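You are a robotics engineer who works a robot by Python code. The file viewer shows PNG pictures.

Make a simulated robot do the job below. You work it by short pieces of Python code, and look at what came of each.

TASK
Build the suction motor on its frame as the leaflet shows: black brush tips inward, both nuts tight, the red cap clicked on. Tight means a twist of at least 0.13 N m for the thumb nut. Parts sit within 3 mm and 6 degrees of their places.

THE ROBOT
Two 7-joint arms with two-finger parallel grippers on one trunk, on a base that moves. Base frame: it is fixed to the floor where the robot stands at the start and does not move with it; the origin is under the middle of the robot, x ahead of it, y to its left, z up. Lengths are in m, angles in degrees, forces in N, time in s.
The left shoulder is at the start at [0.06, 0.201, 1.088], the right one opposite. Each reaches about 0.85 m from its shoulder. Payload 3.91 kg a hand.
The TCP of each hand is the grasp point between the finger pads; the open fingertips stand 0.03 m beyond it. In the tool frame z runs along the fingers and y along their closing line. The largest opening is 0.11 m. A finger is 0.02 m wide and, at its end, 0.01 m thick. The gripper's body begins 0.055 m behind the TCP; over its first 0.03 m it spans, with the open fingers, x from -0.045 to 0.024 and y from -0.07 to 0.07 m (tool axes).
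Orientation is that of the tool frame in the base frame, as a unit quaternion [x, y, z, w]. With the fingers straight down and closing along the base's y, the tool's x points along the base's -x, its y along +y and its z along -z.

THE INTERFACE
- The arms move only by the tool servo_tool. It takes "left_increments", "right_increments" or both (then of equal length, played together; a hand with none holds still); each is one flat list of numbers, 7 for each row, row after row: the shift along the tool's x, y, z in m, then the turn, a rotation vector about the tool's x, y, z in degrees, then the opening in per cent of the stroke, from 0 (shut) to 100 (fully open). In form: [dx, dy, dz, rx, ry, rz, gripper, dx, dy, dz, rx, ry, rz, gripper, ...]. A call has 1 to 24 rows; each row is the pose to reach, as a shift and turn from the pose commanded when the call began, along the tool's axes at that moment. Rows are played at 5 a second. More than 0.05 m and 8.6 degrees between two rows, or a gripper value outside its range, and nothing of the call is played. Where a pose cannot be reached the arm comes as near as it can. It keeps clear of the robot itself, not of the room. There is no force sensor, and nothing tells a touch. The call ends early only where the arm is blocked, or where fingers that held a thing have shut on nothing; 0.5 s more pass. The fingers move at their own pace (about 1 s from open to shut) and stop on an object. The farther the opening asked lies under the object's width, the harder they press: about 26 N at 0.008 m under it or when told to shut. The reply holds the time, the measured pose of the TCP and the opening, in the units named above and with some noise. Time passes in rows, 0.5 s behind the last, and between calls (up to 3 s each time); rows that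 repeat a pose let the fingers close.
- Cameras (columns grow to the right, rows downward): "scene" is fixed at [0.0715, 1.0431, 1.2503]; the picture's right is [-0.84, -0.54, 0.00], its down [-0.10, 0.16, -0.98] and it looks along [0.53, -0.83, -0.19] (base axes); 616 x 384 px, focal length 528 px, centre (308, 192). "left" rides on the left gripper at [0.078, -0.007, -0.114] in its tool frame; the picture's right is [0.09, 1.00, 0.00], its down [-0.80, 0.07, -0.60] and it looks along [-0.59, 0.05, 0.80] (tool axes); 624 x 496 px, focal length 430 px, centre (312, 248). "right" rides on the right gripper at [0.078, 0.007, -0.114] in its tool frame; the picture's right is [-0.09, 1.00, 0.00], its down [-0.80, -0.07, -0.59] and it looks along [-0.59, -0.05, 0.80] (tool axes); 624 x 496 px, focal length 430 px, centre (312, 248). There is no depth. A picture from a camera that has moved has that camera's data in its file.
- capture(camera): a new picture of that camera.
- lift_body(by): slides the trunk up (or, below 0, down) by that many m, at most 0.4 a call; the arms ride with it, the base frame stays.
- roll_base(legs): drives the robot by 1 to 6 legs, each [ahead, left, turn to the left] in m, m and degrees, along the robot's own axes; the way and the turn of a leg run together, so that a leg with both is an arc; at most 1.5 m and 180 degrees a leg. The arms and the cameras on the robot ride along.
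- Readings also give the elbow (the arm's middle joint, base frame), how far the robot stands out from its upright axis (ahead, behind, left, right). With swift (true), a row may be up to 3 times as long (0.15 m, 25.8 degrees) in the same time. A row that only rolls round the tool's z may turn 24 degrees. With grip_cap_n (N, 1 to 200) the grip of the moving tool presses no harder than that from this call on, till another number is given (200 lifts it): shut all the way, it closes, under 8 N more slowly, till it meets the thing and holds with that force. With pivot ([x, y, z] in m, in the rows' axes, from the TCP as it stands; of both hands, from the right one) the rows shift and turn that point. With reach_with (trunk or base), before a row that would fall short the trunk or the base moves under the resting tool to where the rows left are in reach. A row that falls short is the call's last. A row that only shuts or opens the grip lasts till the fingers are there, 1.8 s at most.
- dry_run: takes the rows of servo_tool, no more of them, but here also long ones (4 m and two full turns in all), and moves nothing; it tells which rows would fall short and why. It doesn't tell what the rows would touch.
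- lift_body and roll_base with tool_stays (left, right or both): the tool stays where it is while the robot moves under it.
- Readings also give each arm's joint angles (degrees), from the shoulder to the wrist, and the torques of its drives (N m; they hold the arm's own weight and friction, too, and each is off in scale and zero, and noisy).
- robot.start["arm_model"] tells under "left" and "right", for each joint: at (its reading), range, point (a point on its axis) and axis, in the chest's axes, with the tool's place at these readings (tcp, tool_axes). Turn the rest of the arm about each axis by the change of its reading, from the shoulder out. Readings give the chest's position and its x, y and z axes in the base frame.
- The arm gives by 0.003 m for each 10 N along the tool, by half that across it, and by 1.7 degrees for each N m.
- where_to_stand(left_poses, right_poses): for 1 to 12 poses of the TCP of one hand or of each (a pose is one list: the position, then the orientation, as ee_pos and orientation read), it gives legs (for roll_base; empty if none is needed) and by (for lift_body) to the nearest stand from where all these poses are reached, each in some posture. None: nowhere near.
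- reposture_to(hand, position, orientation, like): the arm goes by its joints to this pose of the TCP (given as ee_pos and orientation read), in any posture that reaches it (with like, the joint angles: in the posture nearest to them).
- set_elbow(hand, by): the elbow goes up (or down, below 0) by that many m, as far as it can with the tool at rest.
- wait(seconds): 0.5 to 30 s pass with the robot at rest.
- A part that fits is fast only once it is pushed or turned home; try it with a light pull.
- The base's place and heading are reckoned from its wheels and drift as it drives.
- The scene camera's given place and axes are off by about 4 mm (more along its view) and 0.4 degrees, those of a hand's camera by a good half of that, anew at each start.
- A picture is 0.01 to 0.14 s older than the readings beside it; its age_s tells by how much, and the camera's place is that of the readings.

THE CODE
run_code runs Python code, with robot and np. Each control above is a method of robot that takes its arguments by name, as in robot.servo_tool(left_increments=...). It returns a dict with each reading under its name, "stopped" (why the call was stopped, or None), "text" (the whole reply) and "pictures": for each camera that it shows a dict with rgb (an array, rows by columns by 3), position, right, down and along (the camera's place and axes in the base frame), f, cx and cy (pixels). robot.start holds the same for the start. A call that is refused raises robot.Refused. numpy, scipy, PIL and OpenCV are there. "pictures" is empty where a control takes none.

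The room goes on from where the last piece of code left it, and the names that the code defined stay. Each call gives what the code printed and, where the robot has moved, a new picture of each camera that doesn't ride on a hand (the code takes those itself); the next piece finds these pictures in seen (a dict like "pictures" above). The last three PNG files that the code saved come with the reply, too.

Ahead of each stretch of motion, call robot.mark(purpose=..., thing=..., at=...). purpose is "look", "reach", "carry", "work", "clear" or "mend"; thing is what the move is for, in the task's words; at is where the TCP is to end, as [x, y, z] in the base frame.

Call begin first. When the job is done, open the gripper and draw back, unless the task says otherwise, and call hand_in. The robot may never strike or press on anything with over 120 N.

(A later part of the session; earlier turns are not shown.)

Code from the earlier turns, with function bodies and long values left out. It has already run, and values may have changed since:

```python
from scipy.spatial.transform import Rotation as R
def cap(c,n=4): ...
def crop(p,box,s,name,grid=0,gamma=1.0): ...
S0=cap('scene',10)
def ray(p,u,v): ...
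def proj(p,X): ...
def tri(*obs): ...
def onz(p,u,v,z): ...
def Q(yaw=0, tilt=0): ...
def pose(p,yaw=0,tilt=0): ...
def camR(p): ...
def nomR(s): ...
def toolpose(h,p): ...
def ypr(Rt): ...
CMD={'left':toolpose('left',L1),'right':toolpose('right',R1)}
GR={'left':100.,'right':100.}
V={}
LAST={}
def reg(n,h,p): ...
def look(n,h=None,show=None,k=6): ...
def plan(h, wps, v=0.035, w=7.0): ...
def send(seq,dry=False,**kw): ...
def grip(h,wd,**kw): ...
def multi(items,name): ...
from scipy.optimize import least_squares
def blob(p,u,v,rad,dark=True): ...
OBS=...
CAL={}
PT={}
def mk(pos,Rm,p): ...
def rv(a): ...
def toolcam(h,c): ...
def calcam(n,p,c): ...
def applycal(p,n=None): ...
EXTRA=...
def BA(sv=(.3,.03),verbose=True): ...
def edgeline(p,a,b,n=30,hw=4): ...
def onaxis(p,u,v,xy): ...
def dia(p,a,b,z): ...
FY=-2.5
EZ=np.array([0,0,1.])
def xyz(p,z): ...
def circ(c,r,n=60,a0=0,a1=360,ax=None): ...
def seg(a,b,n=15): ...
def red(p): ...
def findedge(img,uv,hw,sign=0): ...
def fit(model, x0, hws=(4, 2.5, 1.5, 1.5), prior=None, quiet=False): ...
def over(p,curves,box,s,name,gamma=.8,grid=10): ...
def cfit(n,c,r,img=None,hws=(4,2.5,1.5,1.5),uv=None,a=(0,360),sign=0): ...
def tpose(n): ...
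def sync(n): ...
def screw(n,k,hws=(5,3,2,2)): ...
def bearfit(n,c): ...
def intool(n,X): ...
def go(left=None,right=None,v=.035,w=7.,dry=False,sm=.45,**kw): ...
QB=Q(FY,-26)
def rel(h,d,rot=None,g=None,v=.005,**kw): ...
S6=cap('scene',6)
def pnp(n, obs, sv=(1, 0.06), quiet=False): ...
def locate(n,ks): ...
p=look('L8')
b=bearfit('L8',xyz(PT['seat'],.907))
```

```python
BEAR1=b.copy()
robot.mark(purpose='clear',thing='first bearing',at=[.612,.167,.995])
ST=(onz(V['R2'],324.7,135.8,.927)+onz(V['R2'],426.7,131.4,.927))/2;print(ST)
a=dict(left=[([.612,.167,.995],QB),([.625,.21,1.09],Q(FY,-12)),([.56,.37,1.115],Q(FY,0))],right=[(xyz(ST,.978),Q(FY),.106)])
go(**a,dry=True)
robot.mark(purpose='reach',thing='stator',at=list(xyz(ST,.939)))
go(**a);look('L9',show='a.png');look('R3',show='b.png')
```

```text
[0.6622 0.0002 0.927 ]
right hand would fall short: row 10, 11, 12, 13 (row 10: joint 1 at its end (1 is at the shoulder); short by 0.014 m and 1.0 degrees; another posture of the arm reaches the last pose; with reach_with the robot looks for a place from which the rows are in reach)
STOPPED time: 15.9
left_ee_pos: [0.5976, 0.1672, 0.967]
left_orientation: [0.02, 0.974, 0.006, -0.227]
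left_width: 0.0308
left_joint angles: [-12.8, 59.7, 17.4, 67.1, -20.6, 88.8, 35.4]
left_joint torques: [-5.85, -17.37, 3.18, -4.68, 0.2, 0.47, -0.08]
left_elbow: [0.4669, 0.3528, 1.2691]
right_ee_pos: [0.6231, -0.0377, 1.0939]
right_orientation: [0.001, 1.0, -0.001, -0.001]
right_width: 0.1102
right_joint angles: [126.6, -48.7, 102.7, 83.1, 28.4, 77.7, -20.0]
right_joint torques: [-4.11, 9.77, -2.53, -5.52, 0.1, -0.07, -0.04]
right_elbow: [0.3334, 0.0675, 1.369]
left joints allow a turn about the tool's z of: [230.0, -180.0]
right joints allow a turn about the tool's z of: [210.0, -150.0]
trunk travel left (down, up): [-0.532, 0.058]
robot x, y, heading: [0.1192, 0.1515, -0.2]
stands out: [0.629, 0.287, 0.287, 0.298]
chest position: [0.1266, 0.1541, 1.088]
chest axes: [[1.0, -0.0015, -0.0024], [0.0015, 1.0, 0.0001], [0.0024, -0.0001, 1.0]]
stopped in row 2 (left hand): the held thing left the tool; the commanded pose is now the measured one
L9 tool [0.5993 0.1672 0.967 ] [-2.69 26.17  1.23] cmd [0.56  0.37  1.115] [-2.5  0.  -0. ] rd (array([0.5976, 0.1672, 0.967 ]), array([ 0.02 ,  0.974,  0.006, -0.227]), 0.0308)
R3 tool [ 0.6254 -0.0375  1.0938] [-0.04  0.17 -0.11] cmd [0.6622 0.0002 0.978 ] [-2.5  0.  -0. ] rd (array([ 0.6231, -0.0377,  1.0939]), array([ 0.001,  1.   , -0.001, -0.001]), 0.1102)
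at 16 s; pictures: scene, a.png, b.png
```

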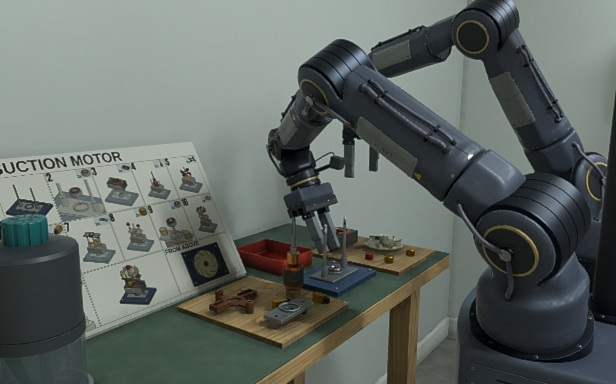

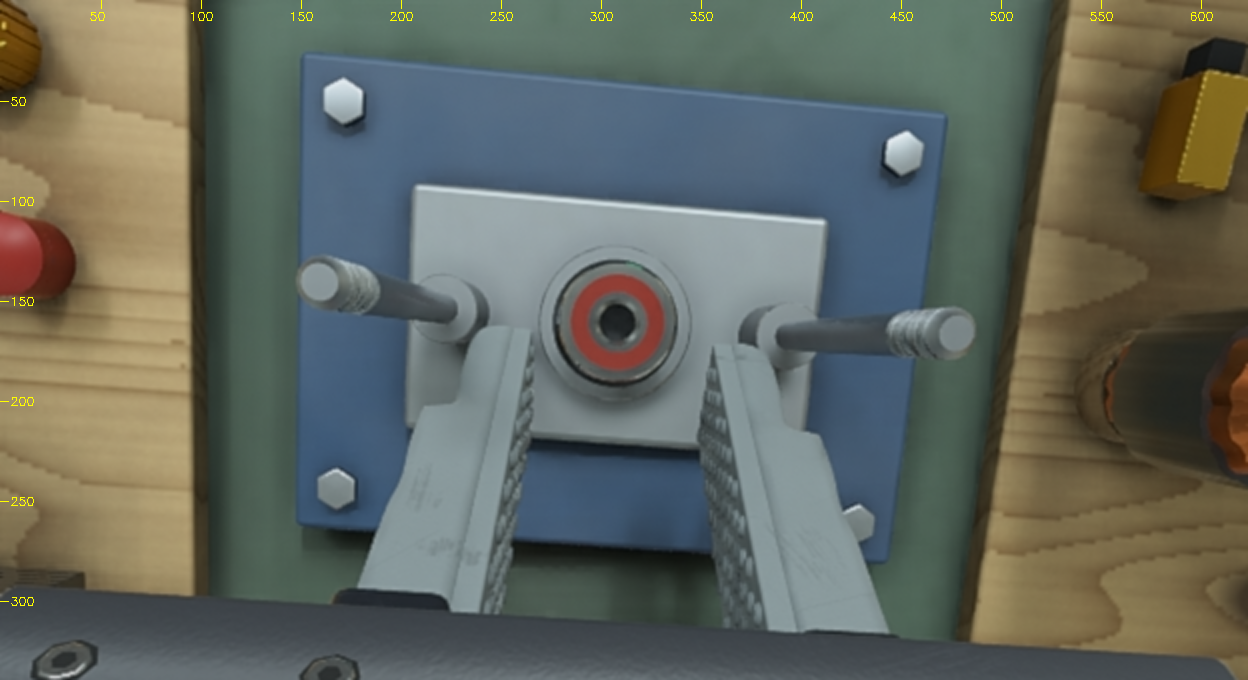

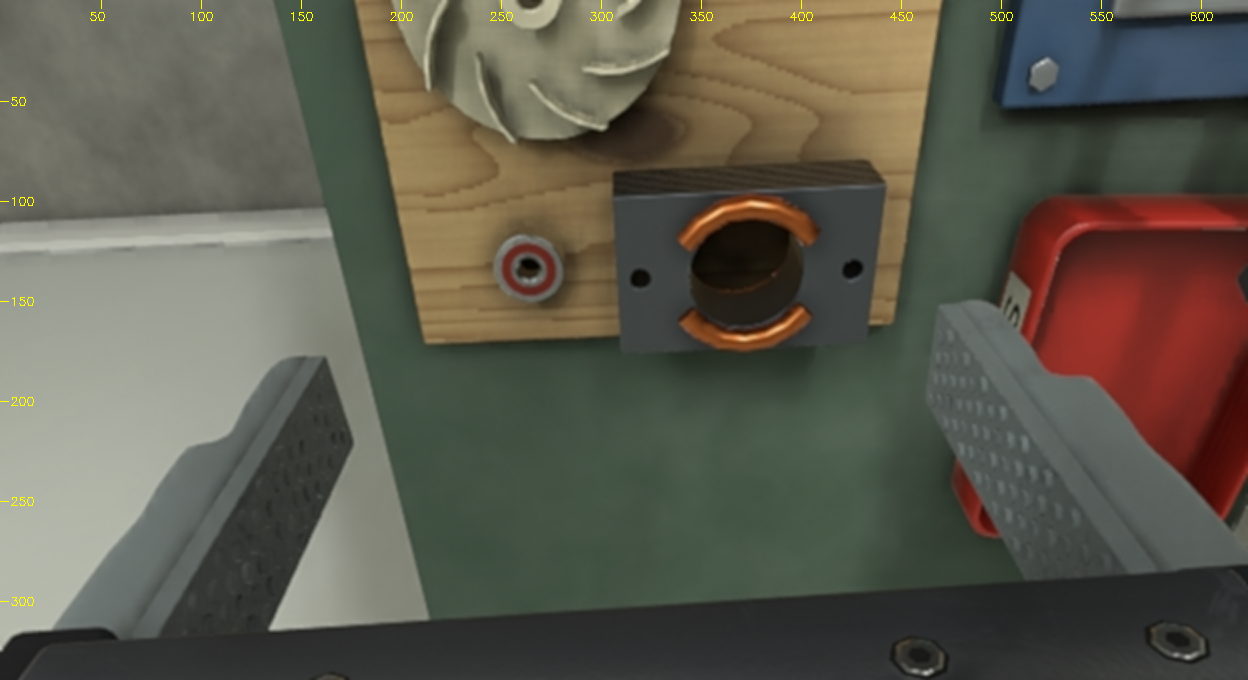

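```python
locate('L9',['sNL','sNR','sFR','rodL','rodR']);sync('L9')
screw('R3','sFR');OBS['bearR']['R3']=cfit('R3',PT['bearR'],.0103,red)
OBS['stH1']={};PT['stH1']=onz(V['R2'],324.7,135.8,.927)
for n in('R2','R3'):
    for k in('stH1','stH2'): OBS[k][n]=cfit(n,PT[k],.0035,hws=(3,2,1.5))
EXTRA.append(lambda P:[(P['stH1'][2]-P['stH2'][2])/2e-4,(P['bearL'][2]-P['bearR'][2])/2e-4,(np.linalg.norm(P['stH1']-P['stH2'])-np.linalg.norm(P['rodL']-P['rodR']))/1e-4])
BA(sv=(.9,.06),verbose=False);sync('R3');GR['right']=100
print(bearfit('L9',BEAR1),PT['seat'],PT['stH1'],PT['stH2'])
AM=robot.start['arm_model']
def fk(h,q,full=False):
    m=AM[h];Rm=np.eye(3);t=np.zeros(3);pts=[];axs=[]
    for i in range(7):
        a=np.array(m['axis'][i]);a/=np.linalg.norm(a);pt=np.array(m['point'][i]);pts.append(Rm@pt+t);axs.append(Rm@a)
        Ri=rv(a*(q[i]-m['at'][i]));t=t+Rm@(pt-Ri@pt);Rm=Rm@Ri
    C=np.array(LAST['chest axes']).T;c=np.array(LAST['chest position'])
    P=c+C@(Rm@np.array(m['tcp'])+t);Rt=C@Rm@np.array(m['tool_axes']).T
    return (P,Rt,c+np.array(pts)@C.T,np.array(axs)@C.T) if full else (P,Rt)
def ik(h,p,Rr,q0,wt=1e-4):
    rg=np.array(AM[h]['range']);q0=np.array(q0,float)
    def f(q):
        P,Rt=fk(h,q);return np.r_[(P-p)*10,R.from_matrix(Rt@Rr.as_matrix().T).as_rotvec()*3,(q-q0)*wt]
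    s=least_squares(f,q0,bounds=(rg[:,0],rg[:,1]));return s.x.round(1),np.abs(s.fun[:6]).max().round(4)
q=np.array(LAST['right_joint angles']);print(fk('right',q)[0])
q1,e=ik('right',[.64,-.03,1.08],Q(FY),[-10,35,-15,80,25,85,-10]);print(q1,e)
for t in np.linspace(0,1,9):
    P,Rt,pts,_=fk('right',q+(q1-q)*t,True);print(P,Rt[:,2],pts[3])
```

```text
fit [533.14 233.67   4.44] mad px 0.3 used 1.0
fit [527.7  106.18   4.42] mad px 0.3 used 1.0
fit [615.38 102.54   4.54] mad px 0.3 used 1.0
fit [576.37 204.9    2.02] mad px 0.1 used 0.94
fit [573.27 132.72   2.02] mad px 0.01 used 1.0
pnp L9 [ 0.23  0.65 -0.36 -0.   -0.03 -0.04] [ 0.   0.1  0.2  0.1 -0.5 -0.1  0.  -0.   0.  -0. ] [0.5996 0.1678 0.9666]
sync [  39.58 -202.17 -148.38] [ 1.18 26.15  0.05]
fit [616.28 101.41   4.54] mad px 0.25 used 1.0
fit [665.94 -78.27   9.99] mad px 0.0 used 1.0
fit [660.77 -35.76   3.23] mad px 0.1 used 1.0
fit [663.77  36.03   3.19] mad px 0.11 used 1.0
fit [661.46 -36.73   3.26] mad px 0.09 used 1.0
fit [664.43  34.76   3.2 ] mad px 0.1 used 1.0
cost 52.49945044546632 199
left [-0.73  0.83  3.74 -0.17  0.16  0.04] [0.49 0.15 0.74 0.05 0.08 0.05]
right [-0.52 -1.61  1.84 -0.06  0.04  0.03] [0.51 0.15 0.75 0.05 0.09 0.06]
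bL1 [0.4851 0.2721 0.888 ] [0.5 0.5 1. ] {'S': [-0.1, -0.7]}
bL3 [0.7214 0.452  0.8881] [0.6 0.6 1. ] {'R1': [0.2, -0.8]}
caH2 [0.6724 0.3982 0.9085] [0.5 0.5 1.1] {'R1': [-0.1, 0.7]}
sync [-37.62 -37.01 116.54] [-0.08  0.18  2.46]
fit [574.42 168.63 905.44] mad px 0.2 used 1.0
[0.5744 0.1686 0.9054] [0.5747 0.1683 0.9001] [ 0.6608 -0.0362  0.9271] [0.664  0.0358 0.9271]
[ 0.6228 -0.0396  1.0952]
[-29.5  33.  -28.9  80.6  -5.1  71.3   8.6] 0.0
[ 0.6228 -0.0396  1.0952] [-0.0022 -0.0005 -1.    ] [0.3374 0.0659 1.3673]
[ 0.6018 -0.044   1.22  ] [ 0.275  -0.0018 -0.9615] [0.2478 0.0492 1.4054]
[ 0.5664 -0.073   1.3004] [ 0.4592  0.0802 -0.8847] [ 0.1792 -0.0007  1.4225]
[ 0.5468 -0.1153  1.3261] [ 0.5345  0.1984 -0.8215] [ 0.1466 -0.0677  1.4232]
[ 0.5562 -0.1466  1.3029] [ 0.5085  0.3138 -0.8018] [ 0.1551 -0.1312  1.4143]
[ 0.5859 -0.1477  1.2475] [ 0.3983  0.3879 -0.8312] [ 0.1977 -0.1711  1.4027]
[ 0.6162 -0.1181  1.1796] [ 0.2357  0.3771 -0.8957] [ 0.2581 -0.1736  1.3933]
[ 0.6339 -0.0733  1.1181] [ 0.0781  0.2468 -0.9659] [ 0.3145 -0.1347  1.3881]
[ 0.6402 -0.0303  1.0803] [ 0.0013 -0.0002 -1.    ] [ 0.3459 -0.0613  1.385 ]
at 16 s; pictures: none, as the robot has not moved
```

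```python
ST=(PT['stH1']+PT['stH2'])/2
robot.mark(purpose='clear',thing='first bearing',at=[.56,.37,1.115])
go(left=[([.612,.167,.995],QB,.036),([.625,.21,1.09],Q(FY,-12)),([.56,.37,1.115],Q(FY,0),.05)])
q1,e=ik('right',xyz(ST,1.02),Q(FY),[-5,45,-14,80,25,72,-15],wt=np.array([1e-4,1e-4,1e-2,1e-4,1e-4,1e-4,1e-4]));print(q1,e)
for t in np.linspace(0,1,9):
    P,Rt,pts,_=fk('right',q+(q1-q)*t,True);print(P,pts[3])
robot.mark(purpose='reach',thing='stator',at=list(xyz(ST,.939)))
r=robot.reposture_to(hand='right',position=[float(x) for x in xyz(ST,1.02)],orientation=[float(x) for x in Q(FY).as_quat()],like=[float(x) for x in q1])
print(r['text']);LAST.update({k:v for k,v in r.items() if k!='pictures'});CMD['right']=(xyz(ST,1.02),Q(FY))
look('L10',show='a.png');look('R4',show='b.png')
```

```text
t 18.9 left [0.5587, 0.3694, 1.1178] w 0.0502 q [1.7, 14.8, 14.6, 94.5, -23.8, 77.1, 16.8] tau [-3.31, -9.52, 2.7, -6.18, 0.0, 0.05, -0.01]
[-19.8  39.7 -14.   79.7 -12.1  64.9  16.6] 0.0
[ 0.6223 -0.0388  1.0956] [0.3367 0.0667 1.3675]
[ 0.6049 -0.0457  1.2166] [0.2501 0.0442 1.4068]
[ 0.5753 -0.076   1.2938] [ 0.1852 -0.0095  1.424 ]
[ 0.5617 -0.1178  1.317 ] [ 0.1566 -0.0789  1.4236]
[ 0.5763 -0.1468  1.2912] [ 0.1691 -0.1436  1.412 ]
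[ 0.61   -0.1435  1.2311] [ 0.2164 -0.1841  1.3959]
[ 0.6427 -0.1067  1.1546] [ 0.2826 -0.1865  1.3805]
[ 0.66   -0.0522  1.0791] [ 0.3469 -0.1461  1.368 ]
[0.6627 0.     1.0205] [ 0.3881 -0.069   1.3573]
time: 24.0
left_ee_pos: [0.5576, 0.3691, 1.1179]
left_orientation: [0.021, 1.0, 0.0, -0.002]
left_width: 0.0502
left_joint angles: [1.6, 14.8, 14.6, 94.5, -23.8, 77.1, 16.9]
left_joint torques: [-3.06, -9.69, 2.72, -5.77, 0.01, 0.0, -0.06]
left_elbow: [0.2698, 0.4702, 1.3942]
right_ee_pos: [0.6625, -0.0016, 1.0192]
right_orientation: [0.021, 1.0, -0.001, 0.001]
right_width: 0.1102
right_joint angles: [-19.3, 39.4, -13.4, 80.0, -12.7, 64.8, 16.6]
right_joint torques: [-4.98, -14.18, 1.31, -5.62, 0.05, -0.07, 0.04]
right_elbow: [0.3855, -0.0728, 1.3586]
trunk travel left (down, up): [-0.532, 0.058]
robot x, y, heading: [0.1192, 0.1516, -0.2]
stands out: [0.586, 0.287, 0.387, 0.291]
chest position: [0.1263, 0.1545, 1.0883]
chest axes: [[1.0, -0.0014, -0.002], [0.0014, 1.0, -0.0003], [0.002, 0.0003, 1.0]]
L10 tool [0.5589 0.3693 1.1184] [-2.44  0.27 -0.06] cmd [0.56  0.37  1.115] [-2.5  0.  -0. ] rd (array([0.5576, 0.3691, 1.1179]), array([ 0.021,  1.   ,  0.   , -0.002]), 0.0502)
R4 tool [ 0.6637 -0.0001  1.0192] [-2.3  -0.06 -0.13] cmd [ 0.6624 -0.0002  1.02  ] [-2.5  0.  -0. ] rd (array([ 0.6625, -0.0016,  1.0192]), array([ 0.021,  1.   , -0.001,  0.001]), 0.1102)
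at 24 s; pictures: scene, a.png, b.png
```

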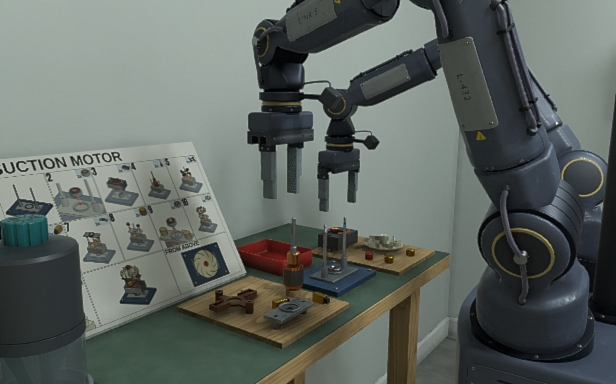

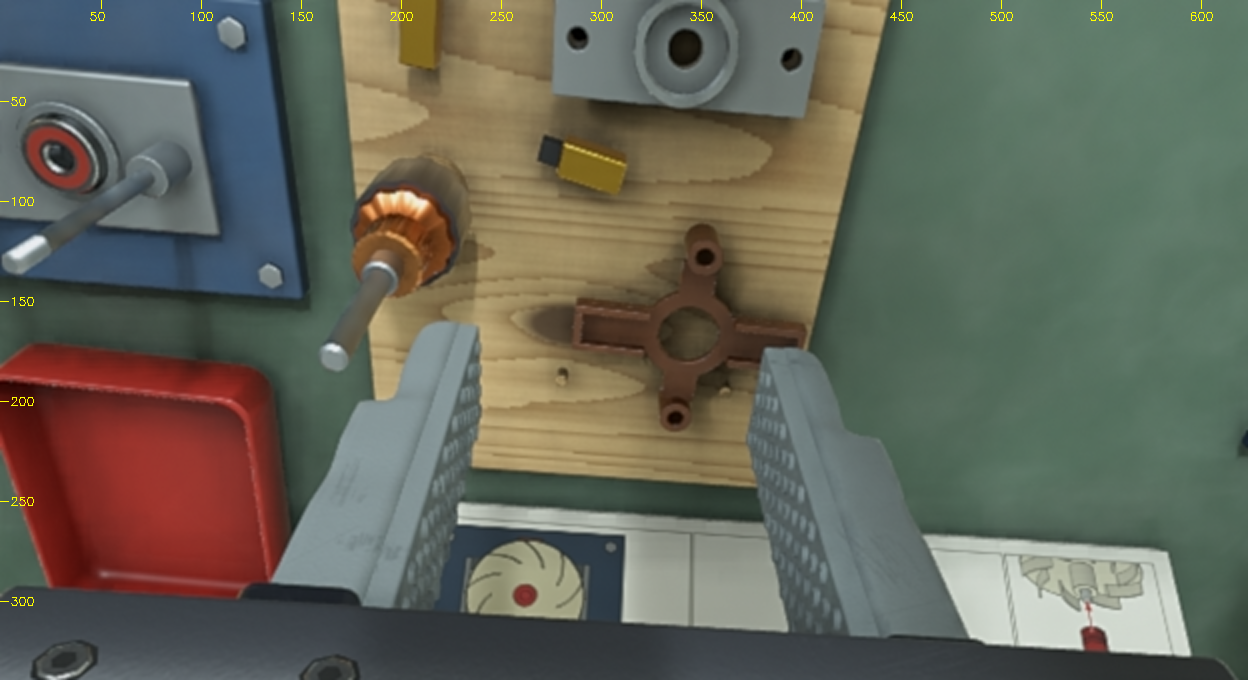

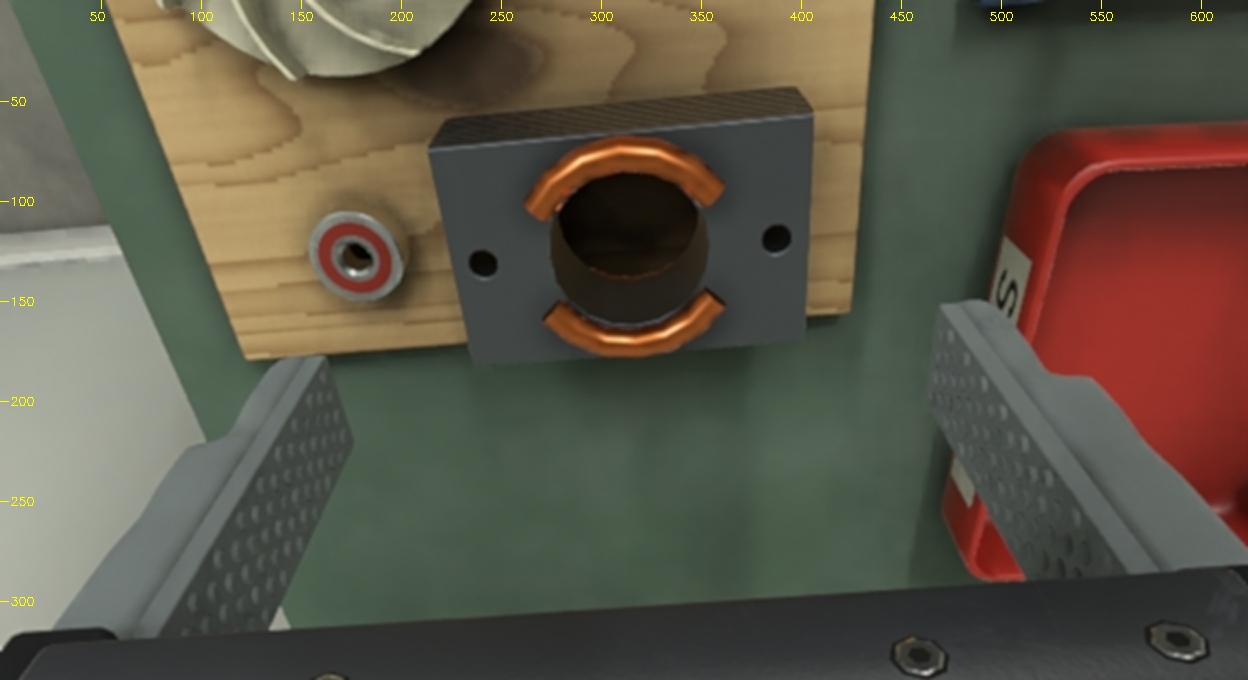

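```python
OBS['bearR']['R4']=cfit('R4',PT['bearR'],.0103,red,uv=(177.5,128.5),hws=(2,1.5))
OBS['stH1']['R4']=cfit('R4',PT['stH1'],.0033,uv=(241.3,131.3),hws=(2,1.5));OBS['stH2']['R4']=cfit('R4',PT['stH2'],.0033,uv=(388,119),hws=(2,1.5))
OBS['bR3']['R4']=(425,156)
for k in('sNL','sFL'): screw('L10',k,(3,2,2))
for k,uv in(('caH1',(352,128)),('caH2',(337,208)),('brH1',(288.3,18.5)),('brH2',(395.3,29.3))): OBS[k]['L10']=cfit('L10',PT[k],.0034,uv=uv,hws=(2,1.5))
BA(sv=(.9,.06),verbose=False);print(CAL['R4'],tpose('R4')[0],CAL['L10']);ST=(PT['stH1']+PT['stH2'])/2;print(ST,PT['bearR'])
def tf(x):
    Rm=rv(x[3:6]);return lambda P: np.array(P)@Rm.T+x[:3]/1e3
def stator(p,x,d=(28,44,30,3.3),ends=True):
    T=tf(x);a,b,h,r=np.array(d)/1e3
    c=[circ([0,-.036,0],r,24),circ([0,.036,0],r,24),seg([-a,-b+.004,0],[-a,-.012,0],10),seg([-a,.012,0],[-a,b-.004,0],10),seg([a,-b+.004,0],[a,-.02,0],10),seg([a,.02,0],[a,b-.004,0],10),seg([-a,-b+.004,-h],[-a,b-.004,-h],24)]
    e=a-.004 if ends else -.013
    c+=[seg([-a+.003,s*b,0],[e,s*b,0],10) for s in(-1,1)]
    return [(p,T(k)) for k in c]
x=fit(lambda x:sum([stator(V[n],np.r_[x[:3],0,0,x[3]],x[4:]) for n in('R2','R3','R4')],[]),np.r_[ST*1e3,-2.5,28,44,30,3.3],(2,1.5,1.5));SD=x[4:];SX=np.r_[x[:3],0,0,x[3]]
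over(V['R4'],[m[1] for m in stator(V['R4'],SX,SD)],(200,30,420,195),5,'b.png')
sync('R4')
go(right=[(xyz(ST,.94),Q(x[3]),.104)],v=.025)
grip('right',0,grip_cap_n=200)
look('R5',show='a.png')
```

```text
fit [665.44 -77.58  10.11] mad px 0.01 used 1.0
fit [661.11 -36.21   3.39] mad px 0.11 used 1.0
fit [664.08  35.58   3.42] mad px 0.05 used 1.0
fit [533.46 233.42   4.52] mad px 0.15 used 1.0
fit [621.57 229.8    4.58] mad px 0.19 used 1.0
fit [600.38 403.73   3.42] mad px 0.11 used 1.0
fit [672.33 398.06   3.26] mad px 0.08 used 1.0
fit [527.67 353.92   3.38] mad px 0.09 used 1.0
fit [530.76 425.93   3.38] mad px 0.09 used 1.0
cost 53.92572003800332 219
left [-0.74  0.81  3.74 -0.17  0.16  0.03] [0.48 0.15 0.7  0.05 0.08 0.05]
right [-0.53 -1.61  1.84 -0.06  0.05  0.03] [0.49 0.15 0.71 0.05 0.09 0.06]
bL1 [0.4852 0.2721 0.8879] [0.5 0.5 1. ] {'S': [-0.1, -0.7]}
bL3 [0.7214 0.4521 0.8881] [0.6 0.6 1. ] {'R1': [0.2, -0.8]}
caH2 [0.6724 0.3982 0.9084] [0.5 0.5 1. ] {'R1': [-0.1, 0.7]}
[-0.1871  0.0663  0.1435  0.0001 -0.0006 -0.0183] [ 0.6635 -0.      1.0193] [ 0.1483  0.0567 -0.3043  0.0106 -0.0042  0.007 ]
[ 0.6625 -0.0002  0.927 ] [ 0.6653 -0.0776  0.8989]
fit [662.5   -0.21 926.85  -2.42  28.02  43.89  28.35   3.32] mad px 0.1 used 1.0
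sync [ 1.07  0.17 -0.65] [-0.13 -0.06  0.18]
t 25.5 right [0.6616, -0.0012, 0.9406] w 0.1049 q [-16.4, 45.9, -13.5, 84.4, -12.8, 53.5, 16.9] tau [-5.2, -14.5, 1.13, -5.04, 0.02, -0.02, 0.04]
t 26.9 right [0.6616, -0.0014, 0.941] w 0.0877 q [-16.4, 45.9, -13.5, 84.3, -12.8, 53.7, 16.9] tau [-6.22, -14.93, 1.29, -4.94, 0.11, 0.15, 0.11]
R5 tool [0.6612 0.0003 0.9418] [-2.53  0.09 -0.08] cmd [ 0.6625 -0.0002  0.94  ] [-2.42  0.   -0.  ] rd (array([ 0.6616, -0.0014,  0.941 ]), array([ 0.02 ,  1.   , -0.001, -0.001]), 0.0877)
at 27 s; pictures: scene, b.png, a.png
```

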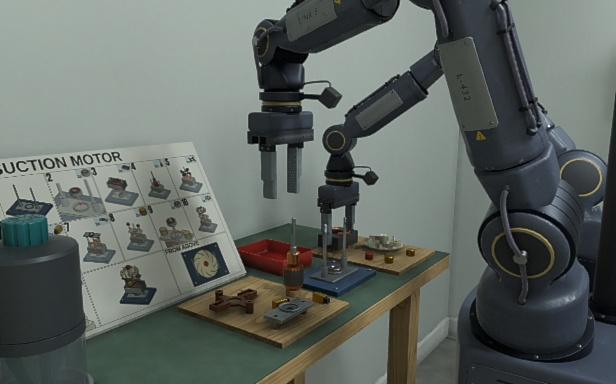

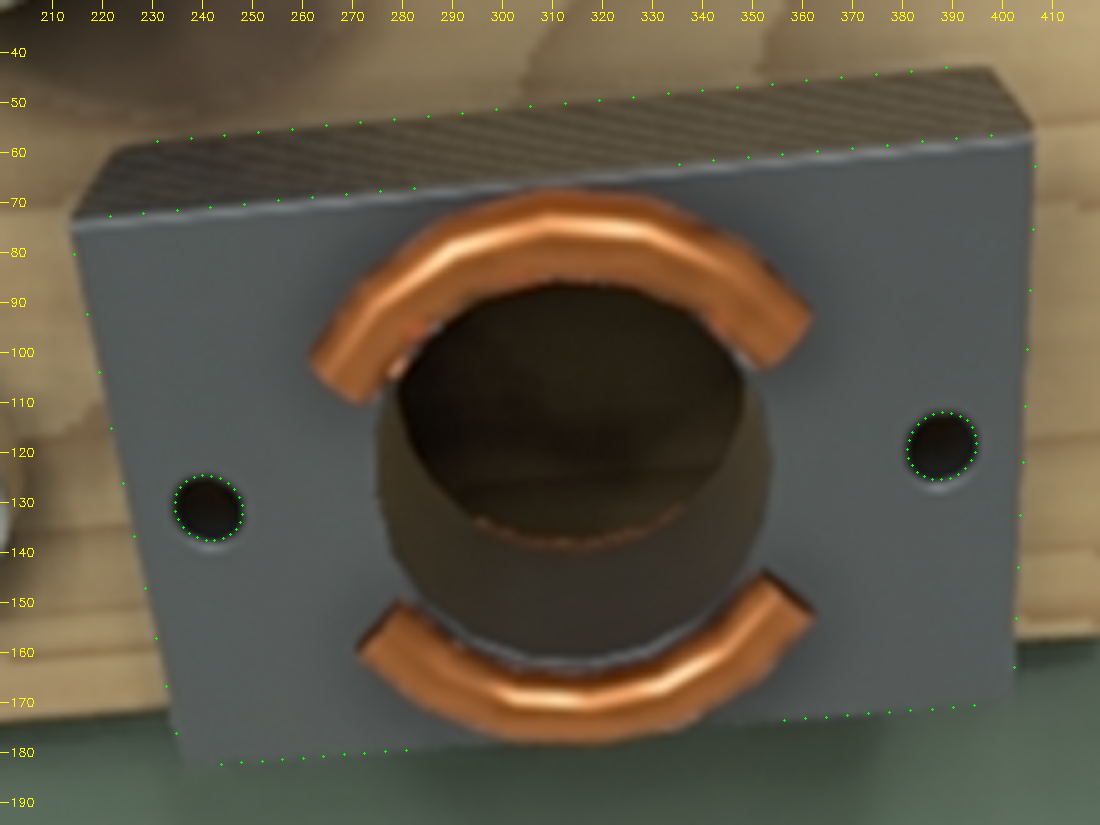

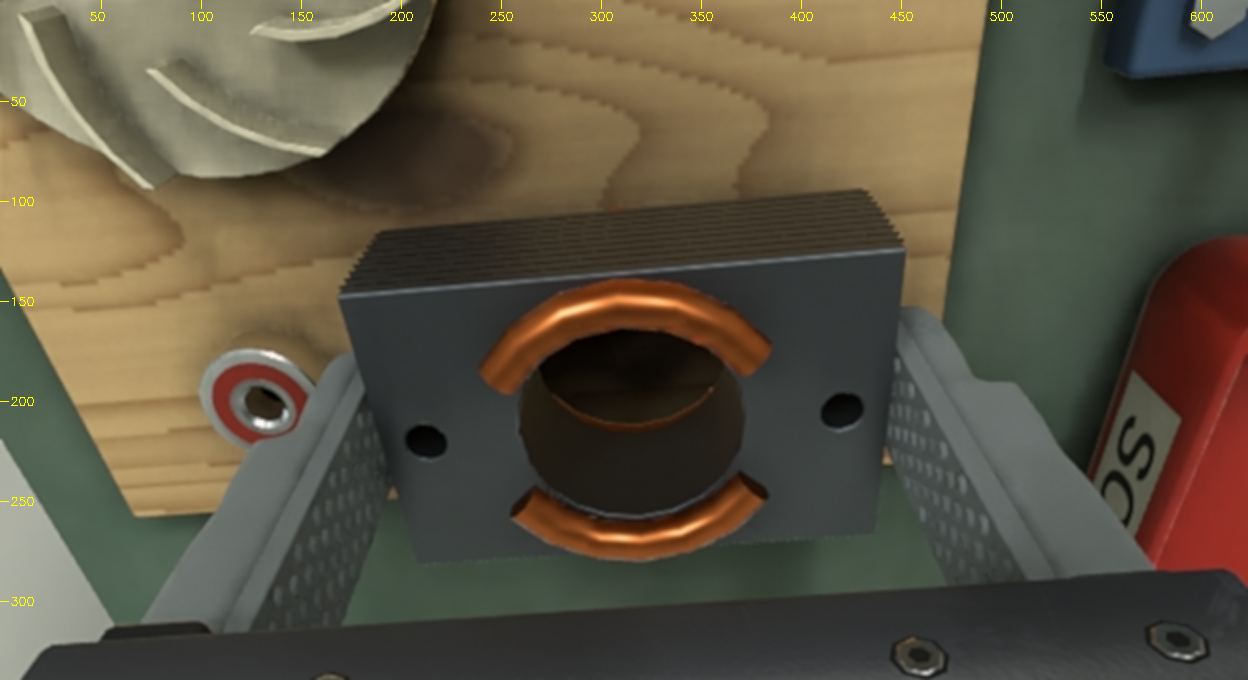

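```python
x=fit(lambda x:stator(V['R5'],x,SD,False),SX,(4,3,2,1.5,1.5));HS=intool('R5',x[:3]/1e3);print(HS)
C=(PT['rodL']+PT['rodR'])/2;d=PT['rodL']-PT['rodR'];FY=-np.degrees(np.arctan2(d[0],d[1]));print(C,FY,np.linalg.norm(d))
EX=np.array([np.cos(np.radians(FY)),np.sin(np.radians(FY)),0]);EY=np.array([-EX[1],EX[0],0])
hov=xyz(C,1.0005+.005+.029)-Q(FY).apply(HS);print(hov)
robot.mark(purpose='carry',thing='stator',at=list(hov-.088*EZ))
p0=CMD['right'][0]
a=dict(right=[(p0+.045*EZ,None,None,.02),([.645,.04,1.065],Q(FY)),(xyz(hov,1.075)+[.005,-.012,0],Q(FY)),(hov,Q(FY),None,.018)],v=.03)
r=go(**a,dry=True)
if 'every row' in r['text']:
    go(**a);look('R6',show='a.png')
```

```text
fit [661.87   0.08 927.51   0.35   0.38  -2.52] mad px 0.15 used 1.0
[-0.0007 -0.0002  0.0143]
[0.5748 0.1683 1.0009] -2.467654404497266 0.07206107078516874
[0.5741 0.1685 1.0488]
every row is in reach
t 30.1 right [0.5714, 0.1699, 1.0501] w 0.0877 q [-40.4, 39.2, -9.6, 86.2, -11.7, 66.5, 40.4] tau [-4.51, -15.03, 1.4, -7.58, 0.03, 0.12, -0.01]
R6 tool [0.5748 0.1702 1.0494] [-2.32  0.21 -0.14] cmd [0.5741 0.1685 1.0488] [-2.47  0.   -0.  ] rd (array([0.5714, 0.1699, 1.0501]), array([ 0.02 ,  1.   , -0.001, -0.002]), 0.0877)
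at 30 s; pictures: scene, a.png
```

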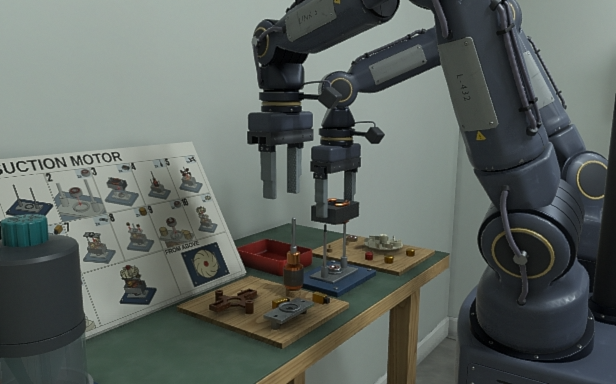

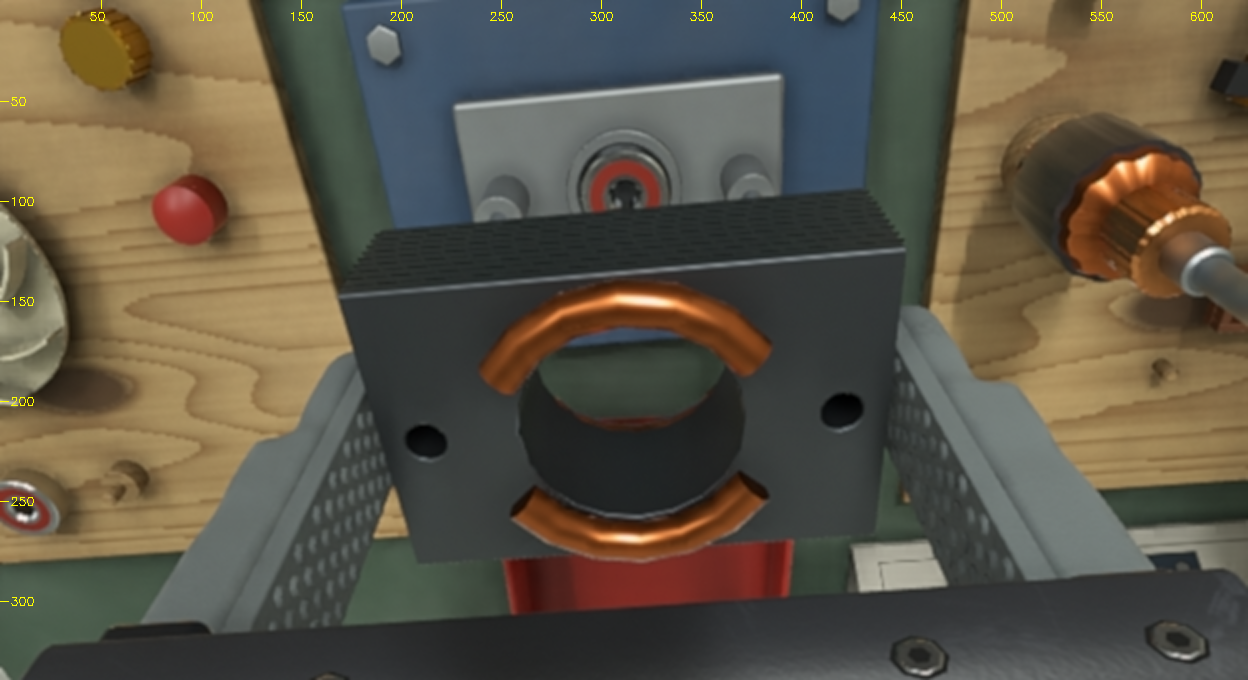

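```python
def F(x,y,z): return np.array([C[0],C[1],0])+x*EX+y*EY+z*EZ
def fr(p,d,parts='NSB',xe=0.):
    # d: plate near x, plate half y, plate z, blue near x, blue half y, blue z, bearing xyz (mm)
    d=np.array(d)/1e3;c=[]
    if 'N' in parts: c+=[(p,seg(F(-d[0],-d[1]+.004,d[2]),F(-d[0],d[1]-.004,d[2]),24))]
    if 'S' in parts: c+=[(p,seg(F(-d[0]+.003,s*d[1],d[2]),F(xe-.01,s*d[1],d[2]),12)) for s in(-1,1)]
    if 'B' in parts: im=red(p);c+=[(p,circ(d[3:6],r,24,100,260),im) for r in(.01045,.0064)]
    return c
for n in('L5','L8','L9','L10','R1'):
    fit(lambda x:fr(V[n],np.r_[x,895.7,0,0,0],'NS'),[27,48],(3,2,1.5))
FD=fit(lambda x:sum([fr(V[n],x,pp) for n,pp in(('L5','NS'),('L8','NSB'),('L9','NSB'),('L10','NB'),('R1','NS'))],[]),[27,48,895.7,574.4,168.6,905.5],(3,2,1.5))
def mloc(n,model,pts=(),hws=(4,3,2,1.5,1.5),sv=(1.2,.06)):
    p=V[n]
    def m(x):
        c=dict(CAL);c[n]=x;q=dict(p);q.update(calcam(n,p,c));out=model(q)
        for k in pts:
            out.append((q,circ(PT[k],.00445,36),q['rgb'][...,:1]) if k[0]=='s' else (q,circ(PT[k],{'r':.00203}.get(k[0],.0034),24)))
        return out
    x=fit(m,np.zeros(6),hws,prior=np.r_[[sv[0]]*3,[sv[1]]*3]/3);CAL[n]=x;applycal(p,n);print(n,tpose(n)[0],ypr(tpose(n)[1]).round(2),'cmd',CMD[p['hand']][0]);return [k[1] for k in m(x)]
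cs=mloc('R6',lambda q:fr(q,FD),['sNR'])
def held(n,H): t=tpose(n);return t[0]+t[1].apply(H)
x=fit(lambda x:stator(V['R6'],x,SD,False),np.r_[held('R6',HS)*1e3,.3,.3,FY],(3,2,1.5,1.5))
print('hole bottoms - rods',(tf(x)([[0,-.036,-.029],[0,.036,-.029]])-[PT['rodR'],PT['rodL']])*1e3)
over(V['R6'],cs+[m[1] for m in stator(V['R6'],x,SD,False)],(160,0,460,290),4,'a.png')
S=cap('scene',8);S.update({k:S0[k] for k in('position','right','down','along')})
T=tf(x);box=[T(seg([a*.028,b*.044,0],[a*.028,b*.044,-.029],6)) for a in(-1,1) for b in(-1,1)]
over(S,box+[PT['rodL'],PT['rodR']],(300,185,370,245),14,'b.png')
```

```text
fit [27.37 47.36] mad px 0.1 used 0.94
fit [27.39 47.26] mad px 0.1 used 0.96
fit [27.43 47.37] mad px 0.1 used 0.96
fit [27.33 46.87] mad px 0.07 used 0.6
fit [27.63 47.51] mad px 0.09 used 1.0
fit [ 27.42  47.42 895.44 574.51 168.58 907.75] mad px 0.19 used 0.96
fit [-1.1  -0.11  0.12  0.01  0.01 -0.07] mad px 0.19 used 1.0
R6 [0.5737 0.1701 1.0496] [-2.39  0.22 -0.13] cmd [0.5741 0.1685 1.0488]
fit [ 574.32  169.92 1035.3    -0.17    0.51   -2.53] mad px 0.1 used 0.99
hole bottoms - rods [[-0.7843  1.5545  5.4794]
 [-0.712   1.49    5.3501]]
at 30 s; pictures: a.png, b.png
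```

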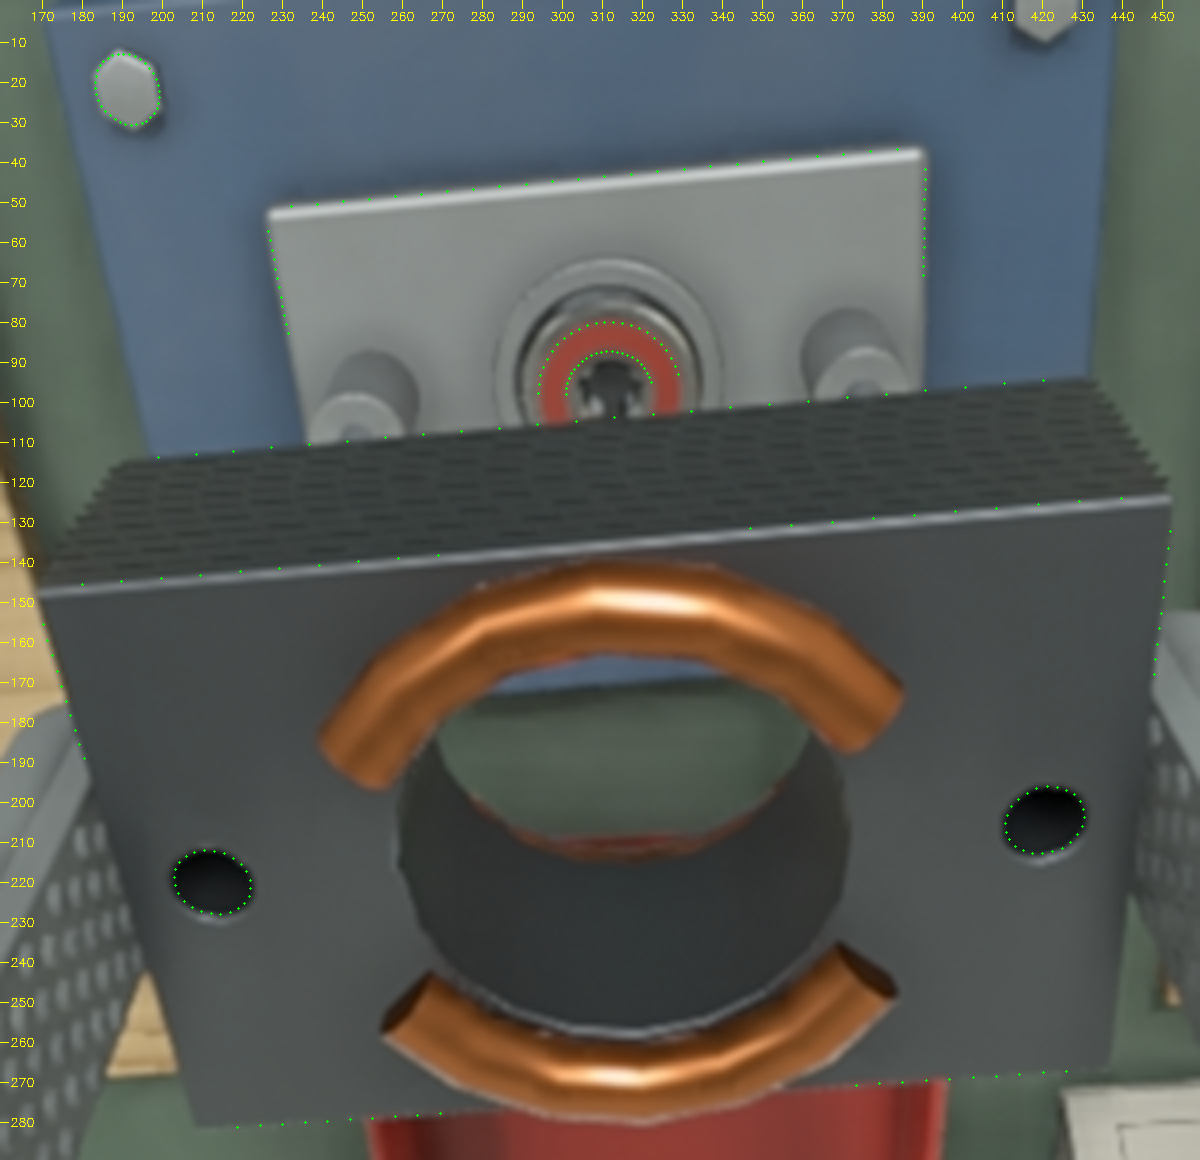

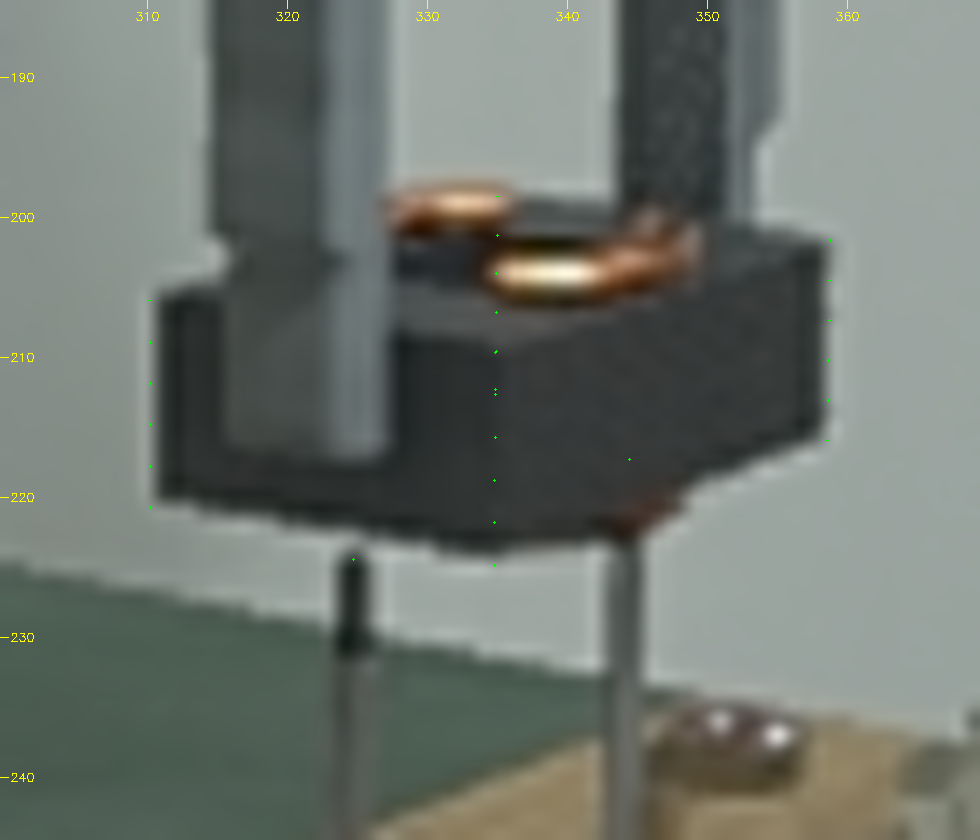

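```python
rel('right',[.0005,-.0014,-.004],rot=[0,-.3,0])
def stchk(n,parts='NSB',pts=['sNR']):
    look(n);cs=mloc(n,lambda q:fr(q,FD,parts),pts)
    x=fit(lambda x:stator(V[n],x,SD,False),np.r_[held(n,HS)*1e3,0,.3,FY],(3,2,1.5,1.5))
    e=tf(x)([[0,-.036,-.029],[0,.036,-.029]])-[PT['rodR'],PT['rodL']];print('hole bottoms - rods',e*1e3)
    over(V[n],cs+[m[1] for m in stator(V[n],x,SD,False)],(100,0,520,300),3,'a.png',grid=50);return e.mean(0)
e=stchk('R7')
```

```text
t 30.6 right [0.5728, 0.1667, 1.0458] w 0.0877 q [-40.2, 39.0, -9.9, 87.1, -11.8, 65.3, 40.7] tau [-4.62, -14.1, 1.46, -7.49, 0.03, -0.02, -0.01]
R7 tool [0.5743 0.168  1.0467] [-2.87 -0.14  0.15] cmd [0.5746 0.1671 1.0448] [-2.47 -0.3  -0.  ] rd (array([0.5728, 0.1667, 1.0458]), array([0.026, 1.   , 0.001, 0.   ]), 0.0877)
fit [-0.09 -0.96 -1.1   0.    0.01 -0.02] mad px 0.2 used 1.0
R7 [0.5742 0.167  1.0456] [-2.89 -0.13  0.15] cmd [0.5746 0.1671 1.0448]
fit [ 574.93  166.96 1031.27    0.04    0.15   -3.06] mad px 0.11 used 1.0
hole bottoms - rods [[-0.3305 -1.2894  1.3092]
 [ 0.4087 -1.3862  1.4522]]
at 31 s; pictures: scene, a.png
```

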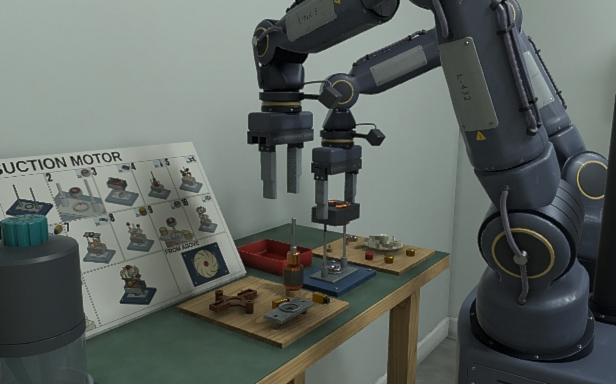

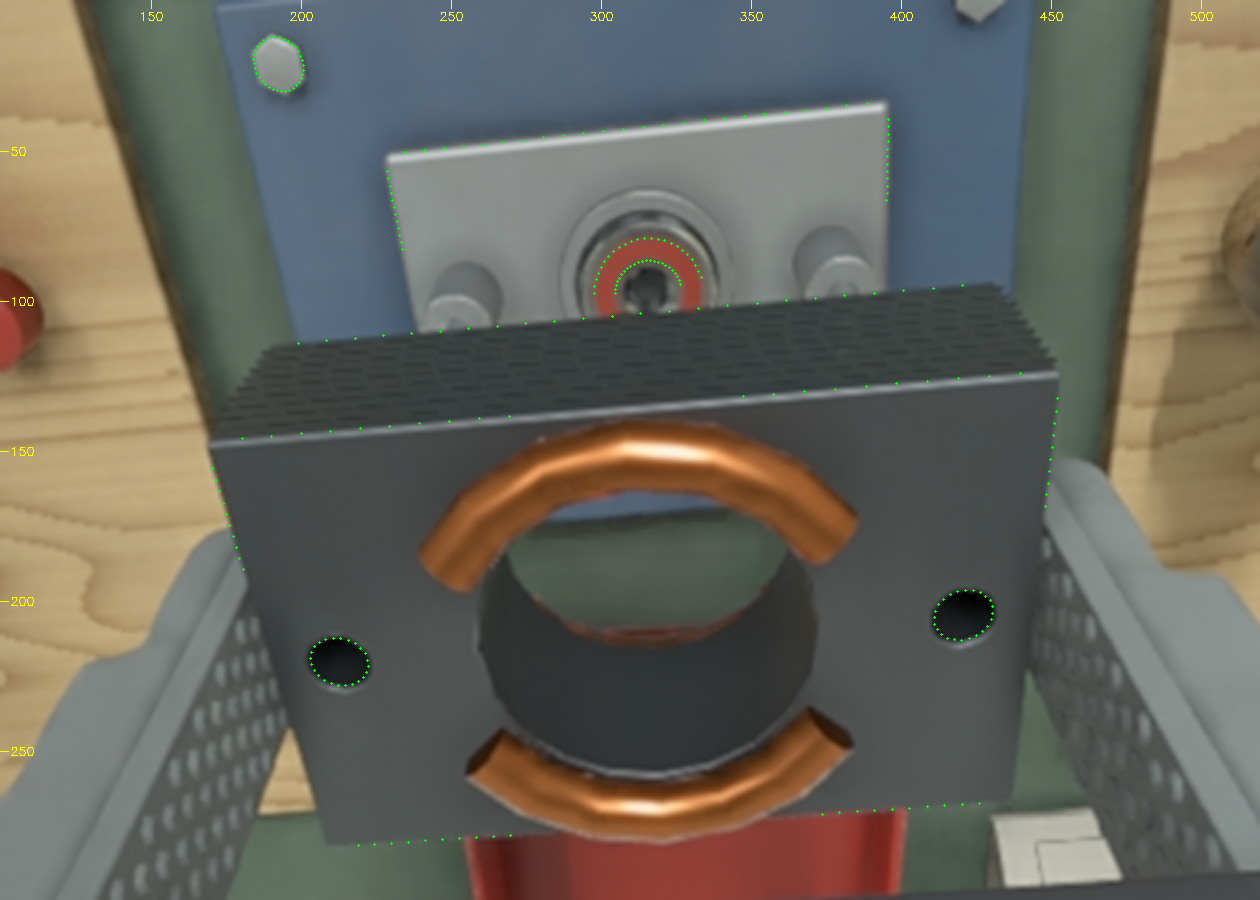

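```python
p0,Rr=CMD['right'];Rr=R.from_euler('z',.25,degrees=True)*Rr
send({'right':[(p0+[0,.0006,-z],Rr,0) for z in(.0005,.002,.0045,.007)]})
e=stchk('R8')
```

```text
t 31.7 right [0.5741, 0.1673, 1.0393] w 0.0877 q [-39.7, 39.9, -9.7, 87.1, -11.8, 64.7, 40.1] tau [-3.9, -14.51, 1.18, -8.1, -0.26, -0.32, 0.05]
R8 tool [0.5744 0.1692 1.0395] [-2.31  0.24  0.14] cmd [0.5746 0.1677 1.0378] [-2.22 -0.3   0.  ] rd (array([0.5741, 0.1673, 1.0393]), array([ 0.021,  1.   ,  0.   , -0.002]), 0.0877)
fit [ 1.39 -1.29 -0.47  0.01  0.   -0.1 ] mad px 0.2 used 1.0
R8 [0.5758 0.1679 1.0391] [-2.41  0.25  0.14] cmd [0.5746 0.1677 1.0378]
fit [ 576.32  167.87 1024.87   -0.01    0.51   -2.59] mad px 0.2 used 0.95
hole bottoms - rods [[ 1.1747 -0.4251 -5.0481]
 [ 1.3291 -0.493  -4.9889]]
at 32 s; pictures: scene, a.png
```

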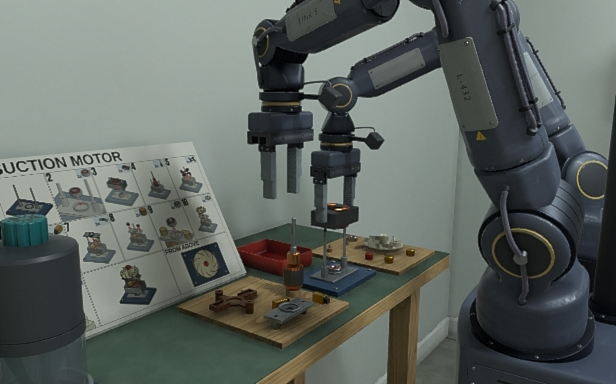

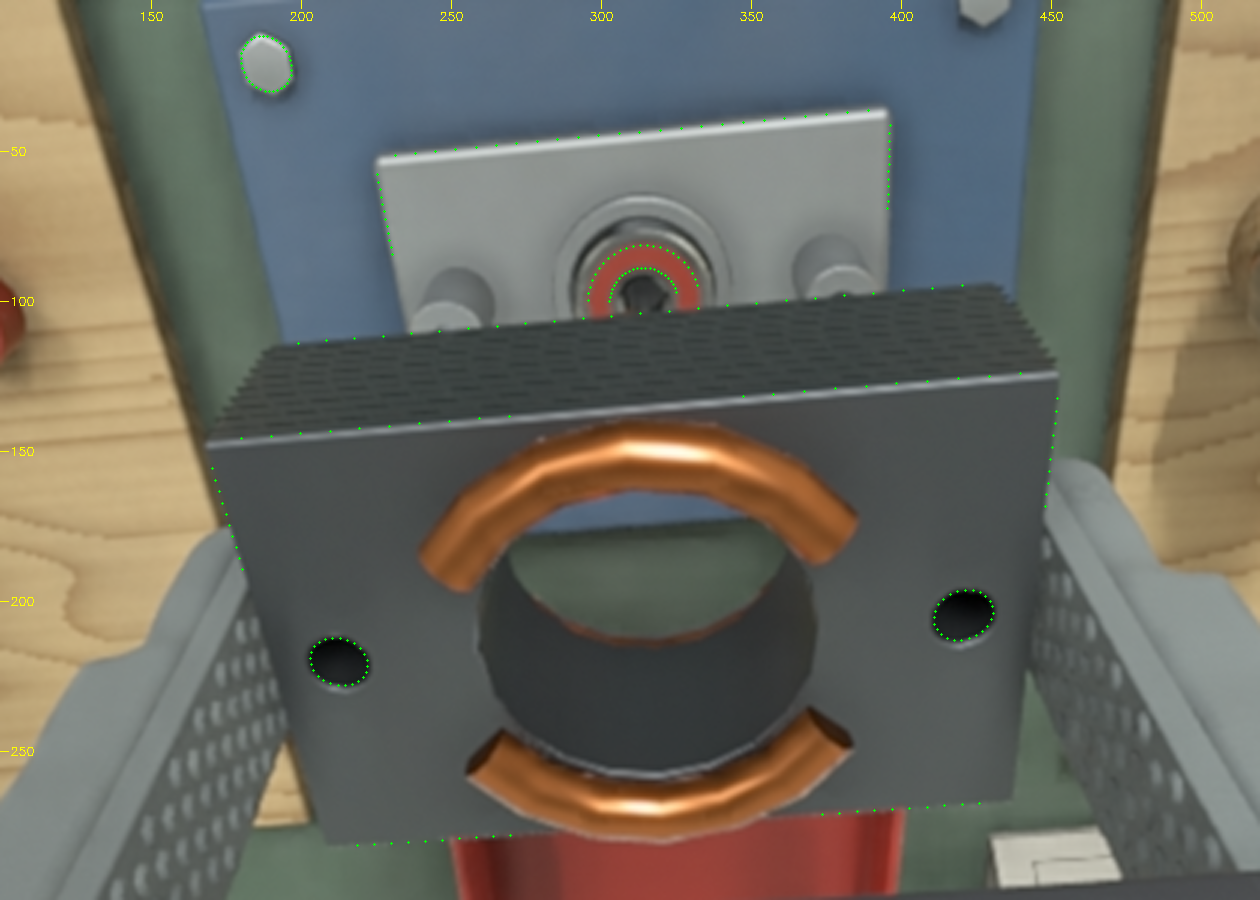

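```python
p0,Rr=CMD['right']
go(right=[(p0+[-.0006,.0003,-.008],None,None,.005),(p0+[-.0006,.0003,-.0778],None)],v=.009)
e=stchk('R9','',['sNR','sNL'])
```

```text
t 34.3 right [0.5733, 0.1678, 0.9619] w 0.0877 q [-37.6, 46.5, -10.2, 92.4, -12.6, 52.2, 40.8] tau [-4.86, -15.7, 1.42, -6.21, 0.01, -0.08, -0.01]
R9 tool [0.5768 0.1682 0.9603] [-2.43 -0.03  0.12] cmd [0.574 0.168 0.96 ] [-2.22 -0.3   0.  ] rd (array([0.5733, 0.1678, 0.9619]), array([0.021, 1.   , 0.001, 0.001]), 0.0877)
fit [-1.74 -0.17  0.29 -0.    0.    0.02] mad px 0.31 used 1.0
R9 [0.5751 0.1681 0.9606] [-2.41 -0.03  0.11] cmd [0.574 0.168 0.96 ]
fit [575.48 168.08 948.86  -0.5    1.17  -2.6 ] mad px 0.12 used 0.89
hole bottoms - rods [[ -0.0074  -0.4524 -80.7396]
 [  0.1476  -0.5234 -81.311 ]]
at 34 s; pictures: scene, a.png
```

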